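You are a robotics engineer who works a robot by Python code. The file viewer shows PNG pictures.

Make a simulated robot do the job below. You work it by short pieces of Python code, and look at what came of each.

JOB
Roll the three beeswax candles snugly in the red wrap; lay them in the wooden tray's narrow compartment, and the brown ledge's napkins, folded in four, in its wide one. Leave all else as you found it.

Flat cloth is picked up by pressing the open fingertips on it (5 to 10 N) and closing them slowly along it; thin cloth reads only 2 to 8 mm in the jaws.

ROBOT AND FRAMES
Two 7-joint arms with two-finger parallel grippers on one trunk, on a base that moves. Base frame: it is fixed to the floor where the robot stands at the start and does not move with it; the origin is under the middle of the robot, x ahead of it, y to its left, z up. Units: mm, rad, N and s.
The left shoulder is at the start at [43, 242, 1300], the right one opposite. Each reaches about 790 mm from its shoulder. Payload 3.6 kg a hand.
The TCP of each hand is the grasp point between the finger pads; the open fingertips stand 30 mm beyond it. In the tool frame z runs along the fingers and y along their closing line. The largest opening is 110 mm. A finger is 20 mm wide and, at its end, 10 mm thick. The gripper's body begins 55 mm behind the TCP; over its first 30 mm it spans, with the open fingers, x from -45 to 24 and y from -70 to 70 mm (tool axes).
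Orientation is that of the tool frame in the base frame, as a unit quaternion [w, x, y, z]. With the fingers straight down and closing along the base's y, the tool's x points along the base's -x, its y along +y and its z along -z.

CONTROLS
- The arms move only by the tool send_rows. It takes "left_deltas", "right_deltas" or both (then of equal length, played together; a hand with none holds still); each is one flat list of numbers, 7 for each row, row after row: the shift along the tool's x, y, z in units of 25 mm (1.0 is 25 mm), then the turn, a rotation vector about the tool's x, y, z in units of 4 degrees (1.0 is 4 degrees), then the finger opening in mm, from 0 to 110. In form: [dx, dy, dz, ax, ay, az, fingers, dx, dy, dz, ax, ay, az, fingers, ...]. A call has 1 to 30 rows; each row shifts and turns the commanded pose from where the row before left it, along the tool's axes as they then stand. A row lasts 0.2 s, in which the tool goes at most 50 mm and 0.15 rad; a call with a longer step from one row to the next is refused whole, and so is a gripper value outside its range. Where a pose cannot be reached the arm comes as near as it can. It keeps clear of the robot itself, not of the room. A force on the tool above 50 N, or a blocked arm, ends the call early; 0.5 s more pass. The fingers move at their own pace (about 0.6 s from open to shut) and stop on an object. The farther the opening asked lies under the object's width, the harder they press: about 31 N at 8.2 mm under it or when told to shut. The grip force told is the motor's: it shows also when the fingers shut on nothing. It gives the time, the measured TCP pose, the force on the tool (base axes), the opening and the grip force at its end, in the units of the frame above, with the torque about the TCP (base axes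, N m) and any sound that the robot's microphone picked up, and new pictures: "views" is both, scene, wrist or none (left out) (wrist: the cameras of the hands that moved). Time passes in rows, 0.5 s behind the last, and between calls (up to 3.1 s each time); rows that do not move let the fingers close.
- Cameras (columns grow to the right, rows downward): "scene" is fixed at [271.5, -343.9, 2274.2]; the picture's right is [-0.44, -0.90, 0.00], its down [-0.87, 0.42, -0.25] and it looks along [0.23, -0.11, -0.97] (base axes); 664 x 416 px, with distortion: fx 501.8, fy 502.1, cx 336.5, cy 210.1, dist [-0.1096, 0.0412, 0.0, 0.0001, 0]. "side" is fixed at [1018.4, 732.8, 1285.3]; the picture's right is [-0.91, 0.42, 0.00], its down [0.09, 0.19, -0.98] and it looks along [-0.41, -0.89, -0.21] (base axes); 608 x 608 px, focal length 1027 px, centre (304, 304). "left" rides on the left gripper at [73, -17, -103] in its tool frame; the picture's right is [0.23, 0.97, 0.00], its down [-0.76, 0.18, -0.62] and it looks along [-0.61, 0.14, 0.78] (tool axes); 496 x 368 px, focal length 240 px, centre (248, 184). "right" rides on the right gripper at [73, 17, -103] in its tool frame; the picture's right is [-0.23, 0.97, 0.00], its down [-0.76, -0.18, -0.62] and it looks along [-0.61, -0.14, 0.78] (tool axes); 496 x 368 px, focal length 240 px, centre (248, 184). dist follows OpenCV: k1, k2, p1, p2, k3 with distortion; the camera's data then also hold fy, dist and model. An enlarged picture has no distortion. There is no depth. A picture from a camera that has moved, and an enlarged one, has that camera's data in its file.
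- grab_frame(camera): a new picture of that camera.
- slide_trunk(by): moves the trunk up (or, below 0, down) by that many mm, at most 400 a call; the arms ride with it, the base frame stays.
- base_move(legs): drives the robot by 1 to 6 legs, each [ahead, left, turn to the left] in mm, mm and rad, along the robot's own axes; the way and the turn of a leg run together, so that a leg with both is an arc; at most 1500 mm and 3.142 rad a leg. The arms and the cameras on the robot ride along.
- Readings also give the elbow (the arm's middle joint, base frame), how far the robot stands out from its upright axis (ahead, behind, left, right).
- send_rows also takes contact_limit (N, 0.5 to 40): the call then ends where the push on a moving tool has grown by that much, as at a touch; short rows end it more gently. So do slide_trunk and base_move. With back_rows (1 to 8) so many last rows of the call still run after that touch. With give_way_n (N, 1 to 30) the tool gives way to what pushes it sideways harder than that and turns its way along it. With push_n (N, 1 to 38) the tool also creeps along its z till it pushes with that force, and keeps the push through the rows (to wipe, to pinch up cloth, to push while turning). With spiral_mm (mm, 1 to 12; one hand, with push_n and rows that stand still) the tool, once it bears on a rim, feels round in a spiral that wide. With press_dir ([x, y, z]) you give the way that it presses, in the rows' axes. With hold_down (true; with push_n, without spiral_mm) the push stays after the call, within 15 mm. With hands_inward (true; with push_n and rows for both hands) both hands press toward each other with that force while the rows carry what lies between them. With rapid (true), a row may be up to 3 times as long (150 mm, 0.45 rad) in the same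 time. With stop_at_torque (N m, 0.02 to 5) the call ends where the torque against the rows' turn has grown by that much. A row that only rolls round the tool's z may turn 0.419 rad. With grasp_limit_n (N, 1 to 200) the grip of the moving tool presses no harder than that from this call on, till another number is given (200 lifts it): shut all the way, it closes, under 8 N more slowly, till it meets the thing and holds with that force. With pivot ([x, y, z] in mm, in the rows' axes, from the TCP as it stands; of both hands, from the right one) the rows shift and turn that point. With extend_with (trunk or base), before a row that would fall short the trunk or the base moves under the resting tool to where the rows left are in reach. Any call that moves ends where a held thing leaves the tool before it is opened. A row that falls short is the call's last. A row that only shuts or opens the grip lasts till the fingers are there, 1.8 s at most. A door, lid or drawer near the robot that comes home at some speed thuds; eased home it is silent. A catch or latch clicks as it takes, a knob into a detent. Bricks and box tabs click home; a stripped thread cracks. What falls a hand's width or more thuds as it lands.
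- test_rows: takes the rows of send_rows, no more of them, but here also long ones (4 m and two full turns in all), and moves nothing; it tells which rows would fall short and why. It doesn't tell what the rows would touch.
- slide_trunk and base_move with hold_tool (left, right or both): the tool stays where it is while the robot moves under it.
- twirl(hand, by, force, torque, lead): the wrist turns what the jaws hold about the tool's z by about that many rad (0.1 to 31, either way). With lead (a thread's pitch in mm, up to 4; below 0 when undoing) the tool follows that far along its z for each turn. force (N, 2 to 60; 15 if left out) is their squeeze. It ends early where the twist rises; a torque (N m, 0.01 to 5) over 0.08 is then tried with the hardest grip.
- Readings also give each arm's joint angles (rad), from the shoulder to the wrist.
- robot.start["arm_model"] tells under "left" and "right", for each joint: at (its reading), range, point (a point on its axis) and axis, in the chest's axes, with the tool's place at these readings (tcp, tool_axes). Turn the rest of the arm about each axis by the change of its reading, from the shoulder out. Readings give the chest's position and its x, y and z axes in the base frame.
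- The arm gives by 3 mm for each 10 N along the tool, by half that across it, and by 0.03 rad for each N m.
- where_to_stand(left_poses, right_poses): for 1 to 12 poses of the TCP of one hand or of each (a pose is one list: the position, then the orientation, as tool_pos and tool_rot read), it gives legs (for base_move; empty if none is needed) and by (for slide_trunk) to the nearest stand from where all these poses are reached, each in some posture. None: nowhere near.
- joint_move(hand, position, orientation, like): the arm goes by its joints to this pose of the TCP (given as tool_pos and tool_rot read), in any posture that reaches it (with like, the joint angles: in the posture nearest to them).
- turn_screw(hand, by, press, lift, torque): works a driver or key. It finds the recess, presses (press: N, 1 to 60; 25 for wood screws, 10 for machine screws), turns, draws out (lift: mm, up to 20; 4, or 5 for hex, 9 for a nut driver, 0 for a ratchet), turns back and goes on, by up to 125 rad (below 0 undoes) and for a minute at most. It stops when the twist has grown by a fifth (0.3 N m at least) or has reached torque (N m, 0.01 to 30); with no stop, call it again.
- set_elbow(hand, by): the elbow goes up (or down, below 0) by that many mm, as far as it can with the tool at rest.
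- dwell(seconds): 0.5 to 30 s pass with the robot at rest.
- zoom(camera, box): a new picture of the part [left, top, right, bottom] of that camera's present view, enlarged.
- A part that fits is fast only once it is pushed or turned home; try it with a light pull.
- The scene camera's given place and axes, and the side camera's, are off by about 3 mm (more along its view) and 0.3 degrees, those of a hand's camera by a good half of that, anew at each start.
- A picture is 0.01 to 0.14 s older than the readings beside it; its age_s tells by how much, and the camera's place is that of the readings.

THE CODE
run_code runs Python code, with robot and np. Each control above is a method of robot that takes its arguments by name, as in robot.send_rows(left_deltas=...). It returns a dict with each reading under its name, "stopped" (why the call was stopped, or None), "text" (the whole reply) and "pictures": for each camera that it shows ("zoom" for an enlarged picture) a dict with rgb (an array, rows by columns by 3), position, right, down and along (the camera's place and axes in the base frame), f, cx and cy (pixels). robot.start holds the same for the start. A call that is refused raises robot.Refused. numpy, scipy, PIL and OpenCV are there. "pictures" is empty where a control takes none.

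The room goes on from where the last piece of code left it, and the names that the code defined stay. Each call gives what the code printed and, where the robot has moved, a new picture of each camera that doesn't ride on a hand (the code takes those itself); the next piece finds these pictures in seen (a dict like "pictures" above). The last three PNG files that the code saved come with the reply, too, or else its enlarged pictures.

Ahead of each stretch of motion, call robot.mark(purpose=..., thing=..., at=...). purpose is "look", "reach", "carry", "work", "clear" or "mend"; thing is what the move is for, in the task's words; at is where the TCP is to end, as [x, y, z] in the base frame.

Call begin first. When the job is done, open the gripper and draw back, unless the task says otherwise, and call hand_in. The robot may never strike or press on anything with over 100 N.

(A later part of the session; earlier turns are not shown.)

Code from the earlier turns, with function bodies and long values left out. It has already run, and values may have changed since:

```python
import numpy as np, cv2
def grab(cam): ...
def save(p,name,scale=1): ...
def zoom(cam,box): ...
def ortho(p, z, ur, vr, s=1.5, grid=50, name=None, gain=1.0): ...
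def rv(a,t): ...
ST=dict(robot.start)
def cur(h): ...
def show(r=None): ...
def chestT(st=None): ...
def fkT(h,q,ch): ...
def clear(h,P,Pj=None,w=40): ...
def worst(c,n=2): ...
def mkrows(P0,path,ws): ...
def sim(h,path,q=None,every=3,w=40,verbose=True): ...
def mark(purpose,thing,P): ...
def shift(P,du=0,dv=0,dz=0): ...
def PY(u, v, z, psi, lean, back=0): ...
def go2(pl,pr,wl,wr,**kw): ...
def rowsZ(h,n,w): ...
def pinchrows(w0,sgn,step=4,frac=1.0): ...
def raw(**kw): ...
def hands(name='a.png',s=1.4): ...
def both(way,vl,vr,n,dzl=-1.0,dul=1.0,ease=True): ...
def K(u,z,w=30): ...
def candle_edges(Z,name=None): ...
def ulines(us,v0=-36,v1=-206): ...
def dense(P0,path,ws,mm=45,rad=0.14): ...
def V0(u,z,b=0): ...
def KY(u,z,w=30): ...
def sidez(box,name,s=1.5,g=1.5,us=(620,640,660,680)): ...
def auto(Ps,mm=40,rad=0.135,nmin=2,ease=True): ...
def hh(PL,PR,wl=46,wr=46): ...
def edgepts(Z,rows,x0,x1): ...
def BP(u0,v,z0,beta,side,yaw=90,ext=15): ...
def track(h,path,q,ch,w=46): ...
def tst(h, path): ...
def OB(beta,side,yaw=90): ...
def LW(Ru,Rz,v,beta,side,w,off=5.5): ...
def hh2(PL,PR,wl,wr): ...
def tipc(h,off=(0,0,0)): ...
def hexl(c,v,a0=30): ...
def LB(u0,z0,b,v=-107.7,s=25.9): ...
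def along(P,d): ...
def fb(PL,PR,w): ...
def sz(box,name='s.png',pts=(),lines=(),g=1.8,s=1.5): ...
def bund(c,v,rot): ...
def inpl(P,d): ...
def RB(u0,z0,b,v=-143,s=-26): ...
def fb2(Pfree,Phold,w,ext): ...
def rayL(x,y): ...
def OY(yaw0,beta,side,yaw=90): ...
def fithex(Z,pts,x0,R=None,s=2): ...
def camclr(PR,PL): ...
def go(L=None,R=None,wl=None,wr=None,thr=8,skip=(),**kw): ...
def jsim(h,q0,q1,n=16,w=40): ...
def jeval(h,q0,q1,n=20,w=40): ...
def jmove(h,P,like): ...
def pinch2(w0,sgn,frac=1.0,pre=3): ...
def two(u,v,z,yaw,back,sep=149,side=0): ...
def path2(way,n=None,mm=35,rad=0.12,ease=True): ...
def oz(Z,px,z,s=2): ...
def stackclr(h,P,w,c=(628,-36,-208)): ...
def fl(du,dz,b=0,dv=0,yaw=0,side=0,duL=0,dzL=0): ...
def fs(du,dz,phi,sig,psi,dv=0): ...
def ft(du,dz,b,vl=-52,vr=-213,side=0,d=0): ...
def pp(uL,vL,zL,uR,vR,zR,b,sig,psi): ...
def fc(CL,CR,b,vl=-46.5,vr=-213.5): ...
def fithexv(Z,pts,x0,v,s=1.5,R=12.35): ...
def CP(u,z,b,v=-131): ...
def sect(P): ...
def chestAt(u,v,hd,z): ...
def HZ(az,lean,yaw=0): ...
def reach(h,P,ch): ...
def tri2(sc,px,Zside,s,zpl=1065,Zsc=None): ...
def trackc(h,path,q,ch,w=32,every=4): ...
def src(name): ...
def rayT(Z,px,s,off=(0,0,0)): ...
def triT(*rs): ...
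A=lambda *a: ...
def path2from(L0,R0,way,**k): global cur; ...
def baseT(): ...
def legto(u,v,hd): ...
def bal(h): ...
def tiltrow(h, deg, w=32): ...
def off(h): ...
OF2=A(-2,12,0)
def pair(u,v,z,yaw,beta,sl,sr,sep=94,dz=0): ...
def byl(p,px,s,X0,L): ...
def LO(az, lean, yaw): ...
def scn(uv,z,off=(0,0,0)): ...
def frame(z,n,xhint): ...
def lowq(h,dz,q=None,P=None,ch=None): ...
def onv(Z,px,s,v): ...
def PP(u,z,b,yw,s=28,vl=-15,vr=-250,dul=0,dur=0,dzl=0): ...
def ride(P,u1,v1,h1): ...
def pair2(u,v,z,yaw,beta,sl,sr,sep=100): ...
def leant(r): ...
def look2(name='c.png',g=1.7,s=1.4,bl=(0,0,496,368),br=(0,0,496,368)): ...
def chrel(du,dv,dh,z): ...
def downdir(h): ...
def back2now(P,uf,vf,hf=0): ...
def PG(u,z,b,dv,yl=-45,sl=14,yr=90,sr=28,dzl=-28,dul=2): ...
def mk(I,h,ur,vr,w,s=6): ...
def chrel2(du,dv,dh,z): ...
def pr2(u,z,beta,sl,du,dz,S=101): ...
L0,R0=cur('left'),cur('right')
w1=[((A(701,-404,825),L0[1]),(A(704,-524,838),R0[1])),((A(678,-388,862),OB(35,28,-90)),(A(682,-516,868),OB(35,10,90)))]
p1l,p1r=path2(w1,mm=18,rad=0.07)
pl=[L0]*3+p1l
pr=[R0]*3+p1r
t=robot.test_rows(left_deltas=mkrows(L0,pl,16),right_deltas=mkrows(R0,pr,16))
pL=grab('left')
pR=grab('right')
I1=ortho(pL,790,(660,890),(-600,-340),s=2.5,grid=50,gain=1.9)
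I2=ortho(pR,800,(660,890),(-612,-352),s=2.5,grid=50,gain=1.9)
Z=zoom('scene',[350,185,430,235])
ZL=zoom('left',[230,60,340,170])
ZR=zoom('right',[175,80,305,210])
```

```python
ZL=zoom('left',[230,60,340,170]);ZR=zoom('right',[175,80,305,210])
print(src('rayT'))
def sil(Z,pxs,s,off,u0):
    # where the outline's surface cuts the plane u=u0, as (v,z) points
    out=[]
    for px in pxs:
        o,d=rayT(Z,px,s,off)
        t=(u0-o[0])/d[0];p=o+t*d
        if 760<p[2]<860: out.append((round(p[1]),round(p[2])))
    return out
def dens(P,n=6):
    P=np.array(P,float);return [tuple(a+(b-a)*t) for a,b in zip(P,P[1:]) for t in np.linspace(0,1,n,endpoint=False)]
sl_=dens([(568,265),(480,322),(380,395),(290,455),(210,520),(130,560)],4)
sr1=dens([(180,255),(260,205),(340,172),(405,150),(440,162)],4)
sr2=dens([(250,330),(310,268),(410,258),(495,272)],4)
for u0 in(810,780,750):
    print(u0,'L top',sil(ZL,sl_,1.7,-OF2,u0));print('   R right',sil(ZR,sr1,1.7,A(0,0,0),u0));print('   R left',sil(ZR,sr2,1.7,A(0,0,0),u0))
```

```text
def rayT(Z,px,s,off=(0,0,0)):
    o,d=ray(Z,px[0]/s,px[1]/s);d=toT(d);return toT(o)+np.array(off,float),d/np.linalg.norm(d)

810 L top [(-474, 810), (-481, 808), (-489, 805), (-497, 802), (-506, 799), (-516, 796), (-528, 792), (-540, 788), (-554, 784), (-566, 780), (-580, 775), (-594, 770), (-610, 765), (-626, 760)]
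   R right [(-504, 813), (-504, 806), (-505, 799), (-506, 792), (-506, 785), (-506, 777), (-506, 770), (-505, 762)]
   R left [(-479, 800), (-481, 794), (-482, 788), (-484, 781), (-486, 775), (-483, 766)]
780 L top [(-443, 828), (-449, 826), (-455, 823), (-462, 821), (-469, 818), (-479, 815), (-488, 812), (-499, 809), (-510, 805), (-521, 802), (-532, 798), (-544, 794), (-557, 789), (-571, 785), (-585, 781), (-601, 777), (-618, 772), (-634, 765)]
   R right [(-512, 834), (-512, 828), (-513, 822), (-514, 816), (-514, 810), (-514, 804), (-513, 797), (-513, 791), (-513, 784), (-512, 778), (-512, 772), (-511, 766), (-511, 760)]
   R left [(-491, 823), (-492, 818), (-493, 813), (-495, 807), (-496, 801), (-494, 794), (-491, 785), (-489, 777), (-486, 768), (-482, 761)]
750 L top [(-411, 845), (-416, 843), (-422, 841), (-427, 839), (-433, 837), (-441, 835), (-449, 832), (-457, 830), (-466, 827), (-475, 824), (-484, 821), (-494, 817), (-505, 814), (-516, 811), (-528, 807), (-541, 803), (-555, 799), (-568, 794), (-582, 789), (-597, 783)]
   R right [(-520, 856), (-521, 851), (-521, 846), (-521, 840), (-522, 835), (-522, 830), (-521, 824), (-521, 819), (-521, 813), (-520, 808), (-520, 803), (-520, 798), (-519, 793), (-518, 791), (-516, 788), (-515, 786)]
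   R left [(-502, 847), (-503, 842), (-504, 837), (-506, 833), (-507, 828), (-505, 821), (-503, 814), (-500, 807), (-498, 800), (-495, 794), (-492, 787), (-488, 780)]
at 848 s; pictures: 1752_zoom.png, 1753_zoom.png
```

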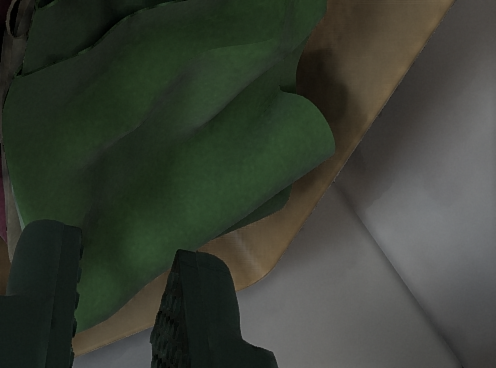

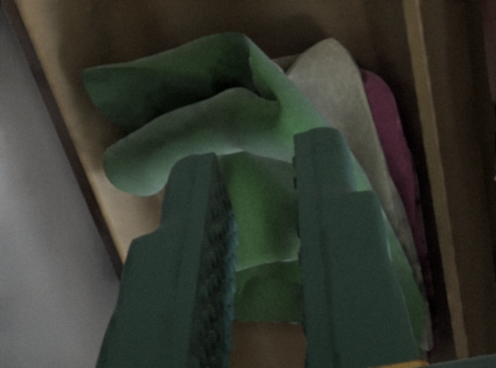

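```python
ch=chestT();du,dv=-130,50
for f in(0.25,0.5,0.75,1):
    for h in('left','right'):
        c2=(ch[0]+f*A(du,dv,0),ch[1]);Pj=fkT(h,np.array(ST[h+'_joint angles']),c2)[2]
        print(f,h,worst(clear(h,shift(cur(h),f*du,f*dv),Pj,16),3))
ok=all(min(v[0] for v in clear(h,shift(cur(h),f*du,f*dv),fkT(h,np.array(ST[h+'_joint angles']),(ch[0]+f*A(du,dv,0),ch[1]))[2],16).values())>25 for h in('left','right') for f in np.linspace(0,1,9))
if ok:
    hb=baseT()[2];d=rv([0,0,1],-np.radians(hb))[:2,:2]@A(du,dv)
    mark('clear','wooden tray',shift(cur('right'),du,dv))
    r=robot.base_move(legs=[[float(d[0]),float(d[1]),0.0]]);show(r);print(leant(r),baseT())
look2('c.png',g=1.6)
Z=zoom('scene',[325,175,465,275]);ortho(Z,795,(560,790),(-640,-280),s=3,grid=50,name='a.png',gain=2.0)
```

```text
0.25 left [('ledge', (69, 'h24')), ('roll', (83, 'h9')), ('tray', (86, 'h9'))]
0.25 right [('wallR', (48, 'a9')), ('frame', (58, 'a11')), ('ledge', (63, 'h8'))]
0.5 left [('ledge', (95, 'h23')), ('tray', (99, 'h9')), ('roll', (101, 'h27'))]
0.5 right [('wallR', (61, 'a9')), ('frame', (80, 'a12')), ('ledge', (89, 'h7'))]
0.75 left [('tray', (117, 'h27')), ('roll', (118, 'h27')), ('ledge', (122, 'h25'))]
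0.75 right [('wallR', (73, 'a9')), ('frame', (101, 'h3')), ('ledge', (117, 'h7'))]
1 left [('table', (133, 'h9')), ('tray', (134, 'h27')), ('roll', (138, 'h28'))]
1 right [('wallR', (86, 'a9')), ('frame', (92, 'h3')), ('tray', (145, 'h28'))]
stopped: None t 849.8
l tip [ 548.7 -338.1  862.1] yaw/back/side [-108.3   30.5   32.7] w 16.2 gf 0.1 F [ 0.4 -0.3  0. ] elb [ 460.   52. 1040.] q [1.16, -0.08, -1.48, 1.32, 0.73, -1.4, 0.55]
r tip [ 552.3 -467.   867.4] yaw/back/side [83.  34.2 11.8] w 15.5 gf 0.1 F [ 0.4 -0.1  0.3] elb [ 147. -495. 1015.] q [0.79, 0.73, -0.76, 1.73, 1.0, -1.45, -0.74]
[] (np.float64(78.1302017740684), np.float64(-1.2335196566571491), np.float64(-20.558989155712826))
at 850 s; pictures: scene, side, c.png, a.png
```

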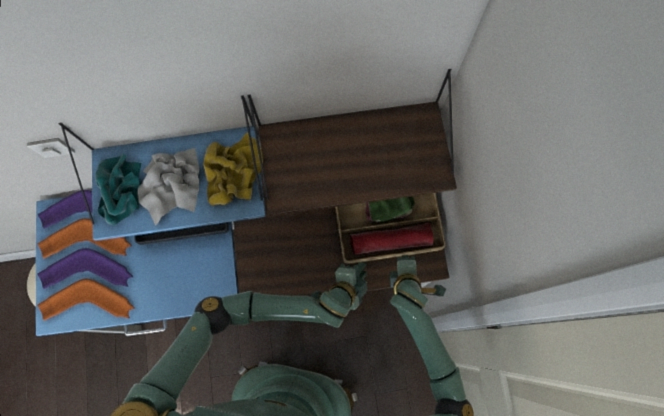

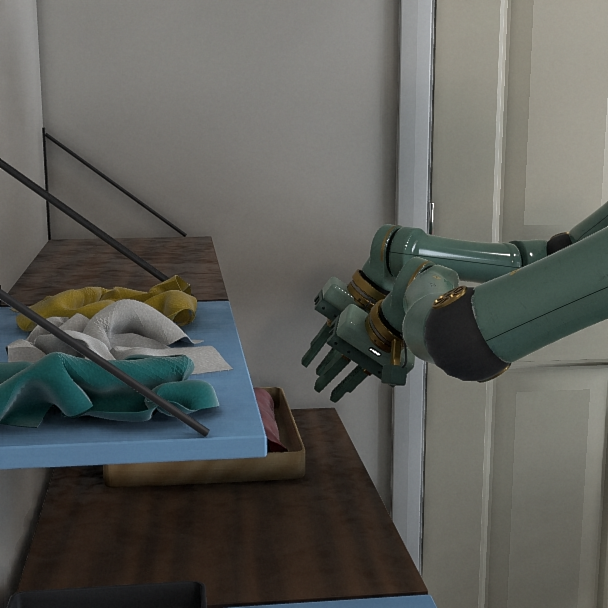

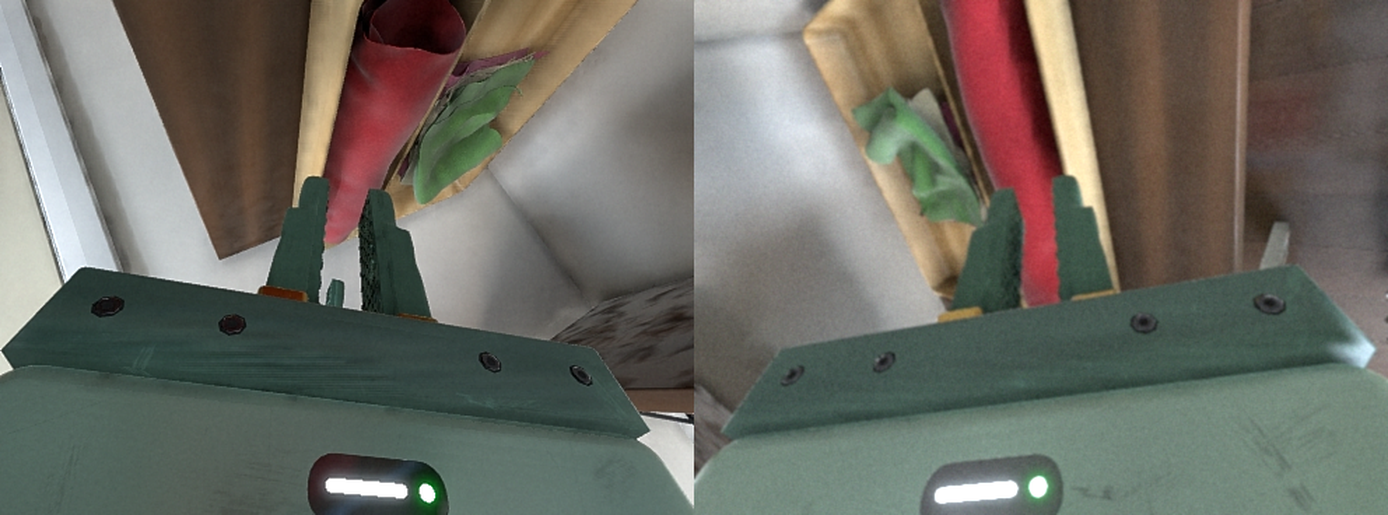

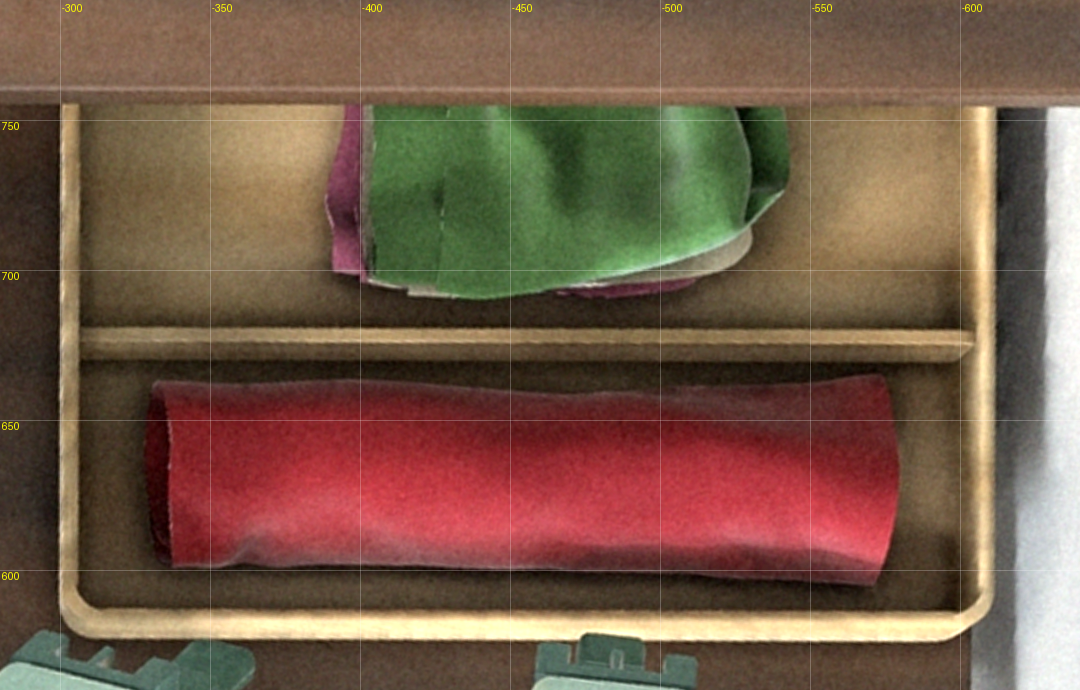

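```python
L1=(A(482,-290,905),OB(38,22,-80));R1=(A(490,-462,905),OB(38,6,84))
pl,pr=path2([(L1,R1)],mm=22);print(len(pl),min(hh2(x,y,80,80)[0] for x,y in zip(pl,pr)))
sim('left',pl,w=80,verbose=False);sim('right',pr,w=80,verbose=False)
t=robot.test_rows(left_deltas=mkrows(cur('left'),pl,80),right_deltas=mkrows(cur('right'),pr,80));print(t['text'][:200])
if 'every row' in t['text']:
    mark('clear','wooden tray',R1)
    r=go(L=pl,R=pr,wl=80,wr=80,thr=30)
    if r is not None: print(leant(r))
P0=robot.start['pictures'];print(P0.keys())
a=P0['scene']['rgb'][50:350,20:480];b=grab('scene')['rgb'][50:350,20:480]
save(np.clip(np.vstack([a,b])*1.5,0,255).astype(np.uint8),'a.png',2)
a=P0['side']['rgb'][200:608,0:440];b=grab('side')['rgb'][200:608,0:440]
save(np.clip(np.hstack([a,b])*1.5,0,255).astype(np.uint8),'b.png',1.6)
```

```text
6 61
left min [('table', (140, 'h9', 0)), ('tray', (146, 'h17', 0)), ('roll', (150, 'h28', 0)), ('ledge', (155, 'h25', 0))]
right min [('wallR', (54, 'a9', 5)), ('frame', (76, 'h3', 3)), ('ledge', (151, 'h7', 0)), ('table', (151, 'h28', 0))]
every row is in reach
stopped: None t 851.5
l tip [ 481.6 -290.   905.3] yaw/back/side [-96.8  34.9  27.5] w 79.8 gf 0.1 F [-0.1 -0.3  0. ] elb [ 441.   64. 1009.] q [1.03, -0.07, -1.38, 1.69, 0.82, -2.0, 0.96]
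r tip [ 489.5 -461.4  904.9] yaw/back/side [79.3 37.9  7.8] w 80.2 gf 0.1 F [0.4 0.5 0.4] elb [  81. -525. 1040.] q [0.64, 0.96, -0.65, 2.04, 1.09, -1.4, -0.59]
["left joints allow a turn about the tool's z of: [4.538, -1.571]", "right joints allow a turn about the tool's z of: [4.363, -2.618]", 'stops so far: 2']
left err [-0.4  0.   0.3] [('ledge', (197, 'a9')), ('table', (203, 'h27')), ('bluenap', (208, 'a9'))]
right err [-0.5  0.6 -0.1] [('wallR', (54, 'a9')), ('frame', (77, 'h3')), ('table', (203, 'h28'))]
[]
dict_keys(['scene', 'right', 'left', 'side'])
at 851 s; pictures: scene, side, a.png, b.png
```

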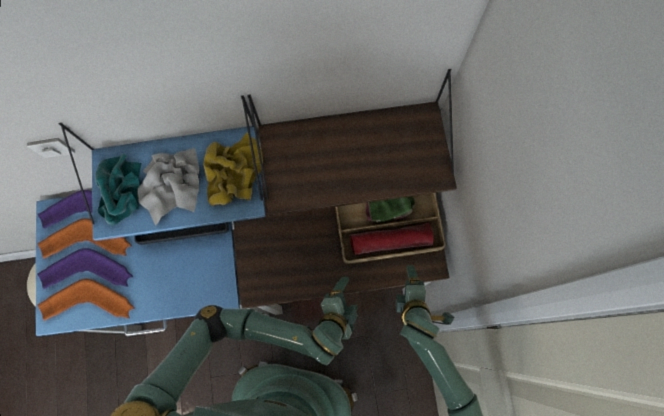

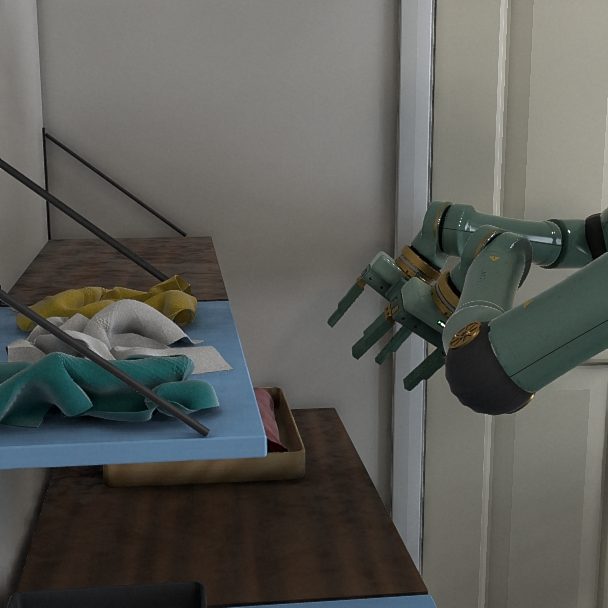

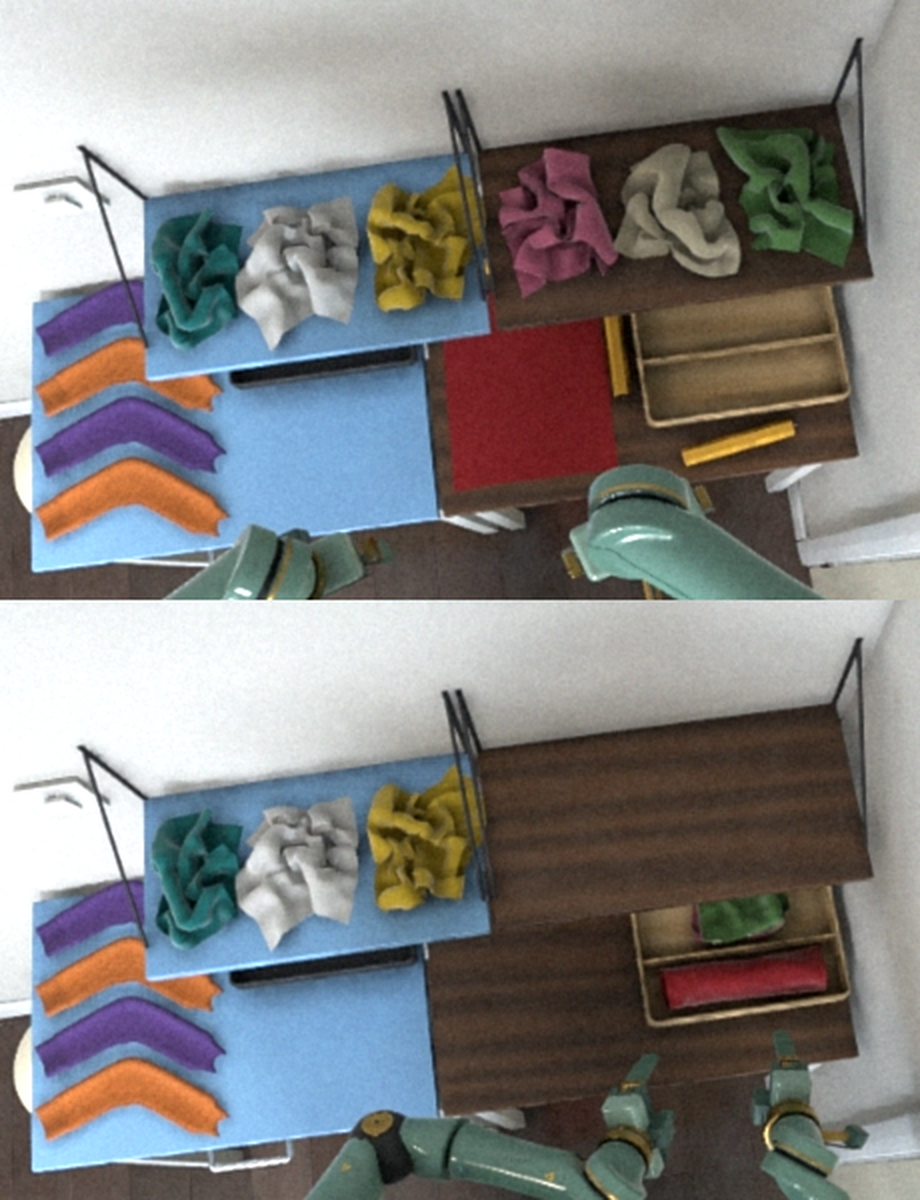

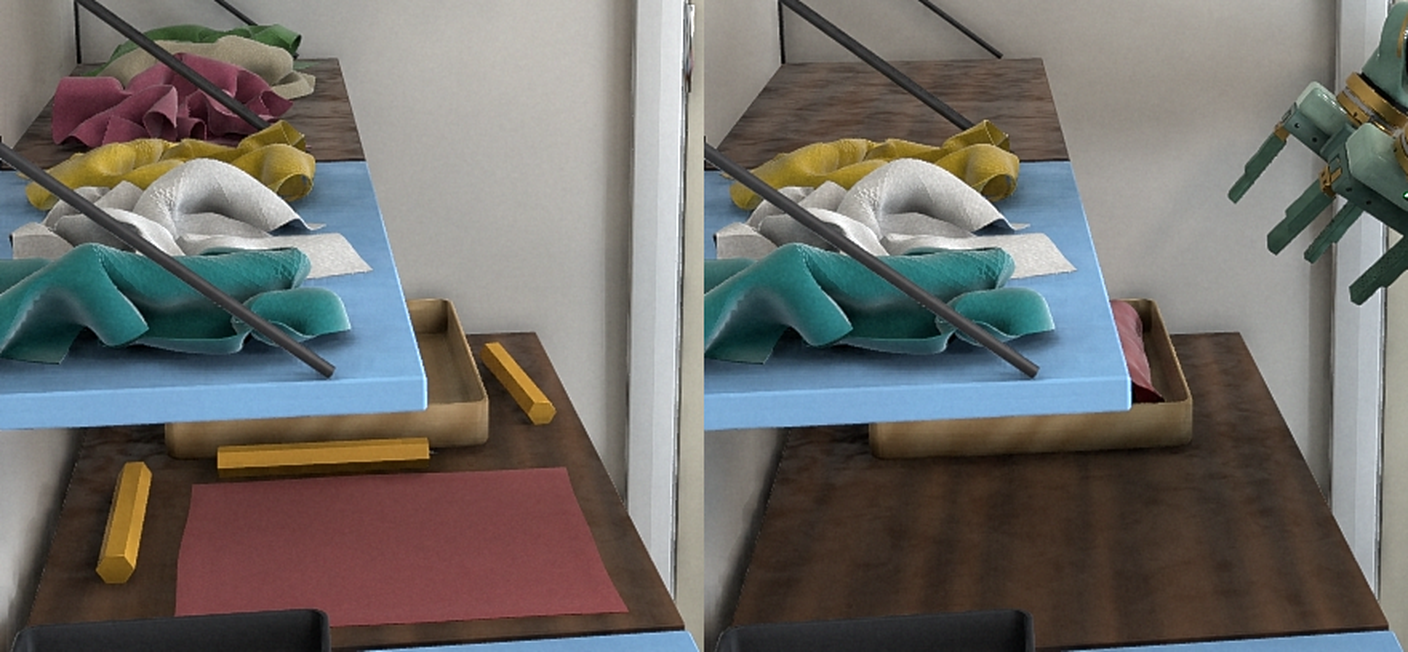

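Request:
hand_in()

```text
Handed in.
```

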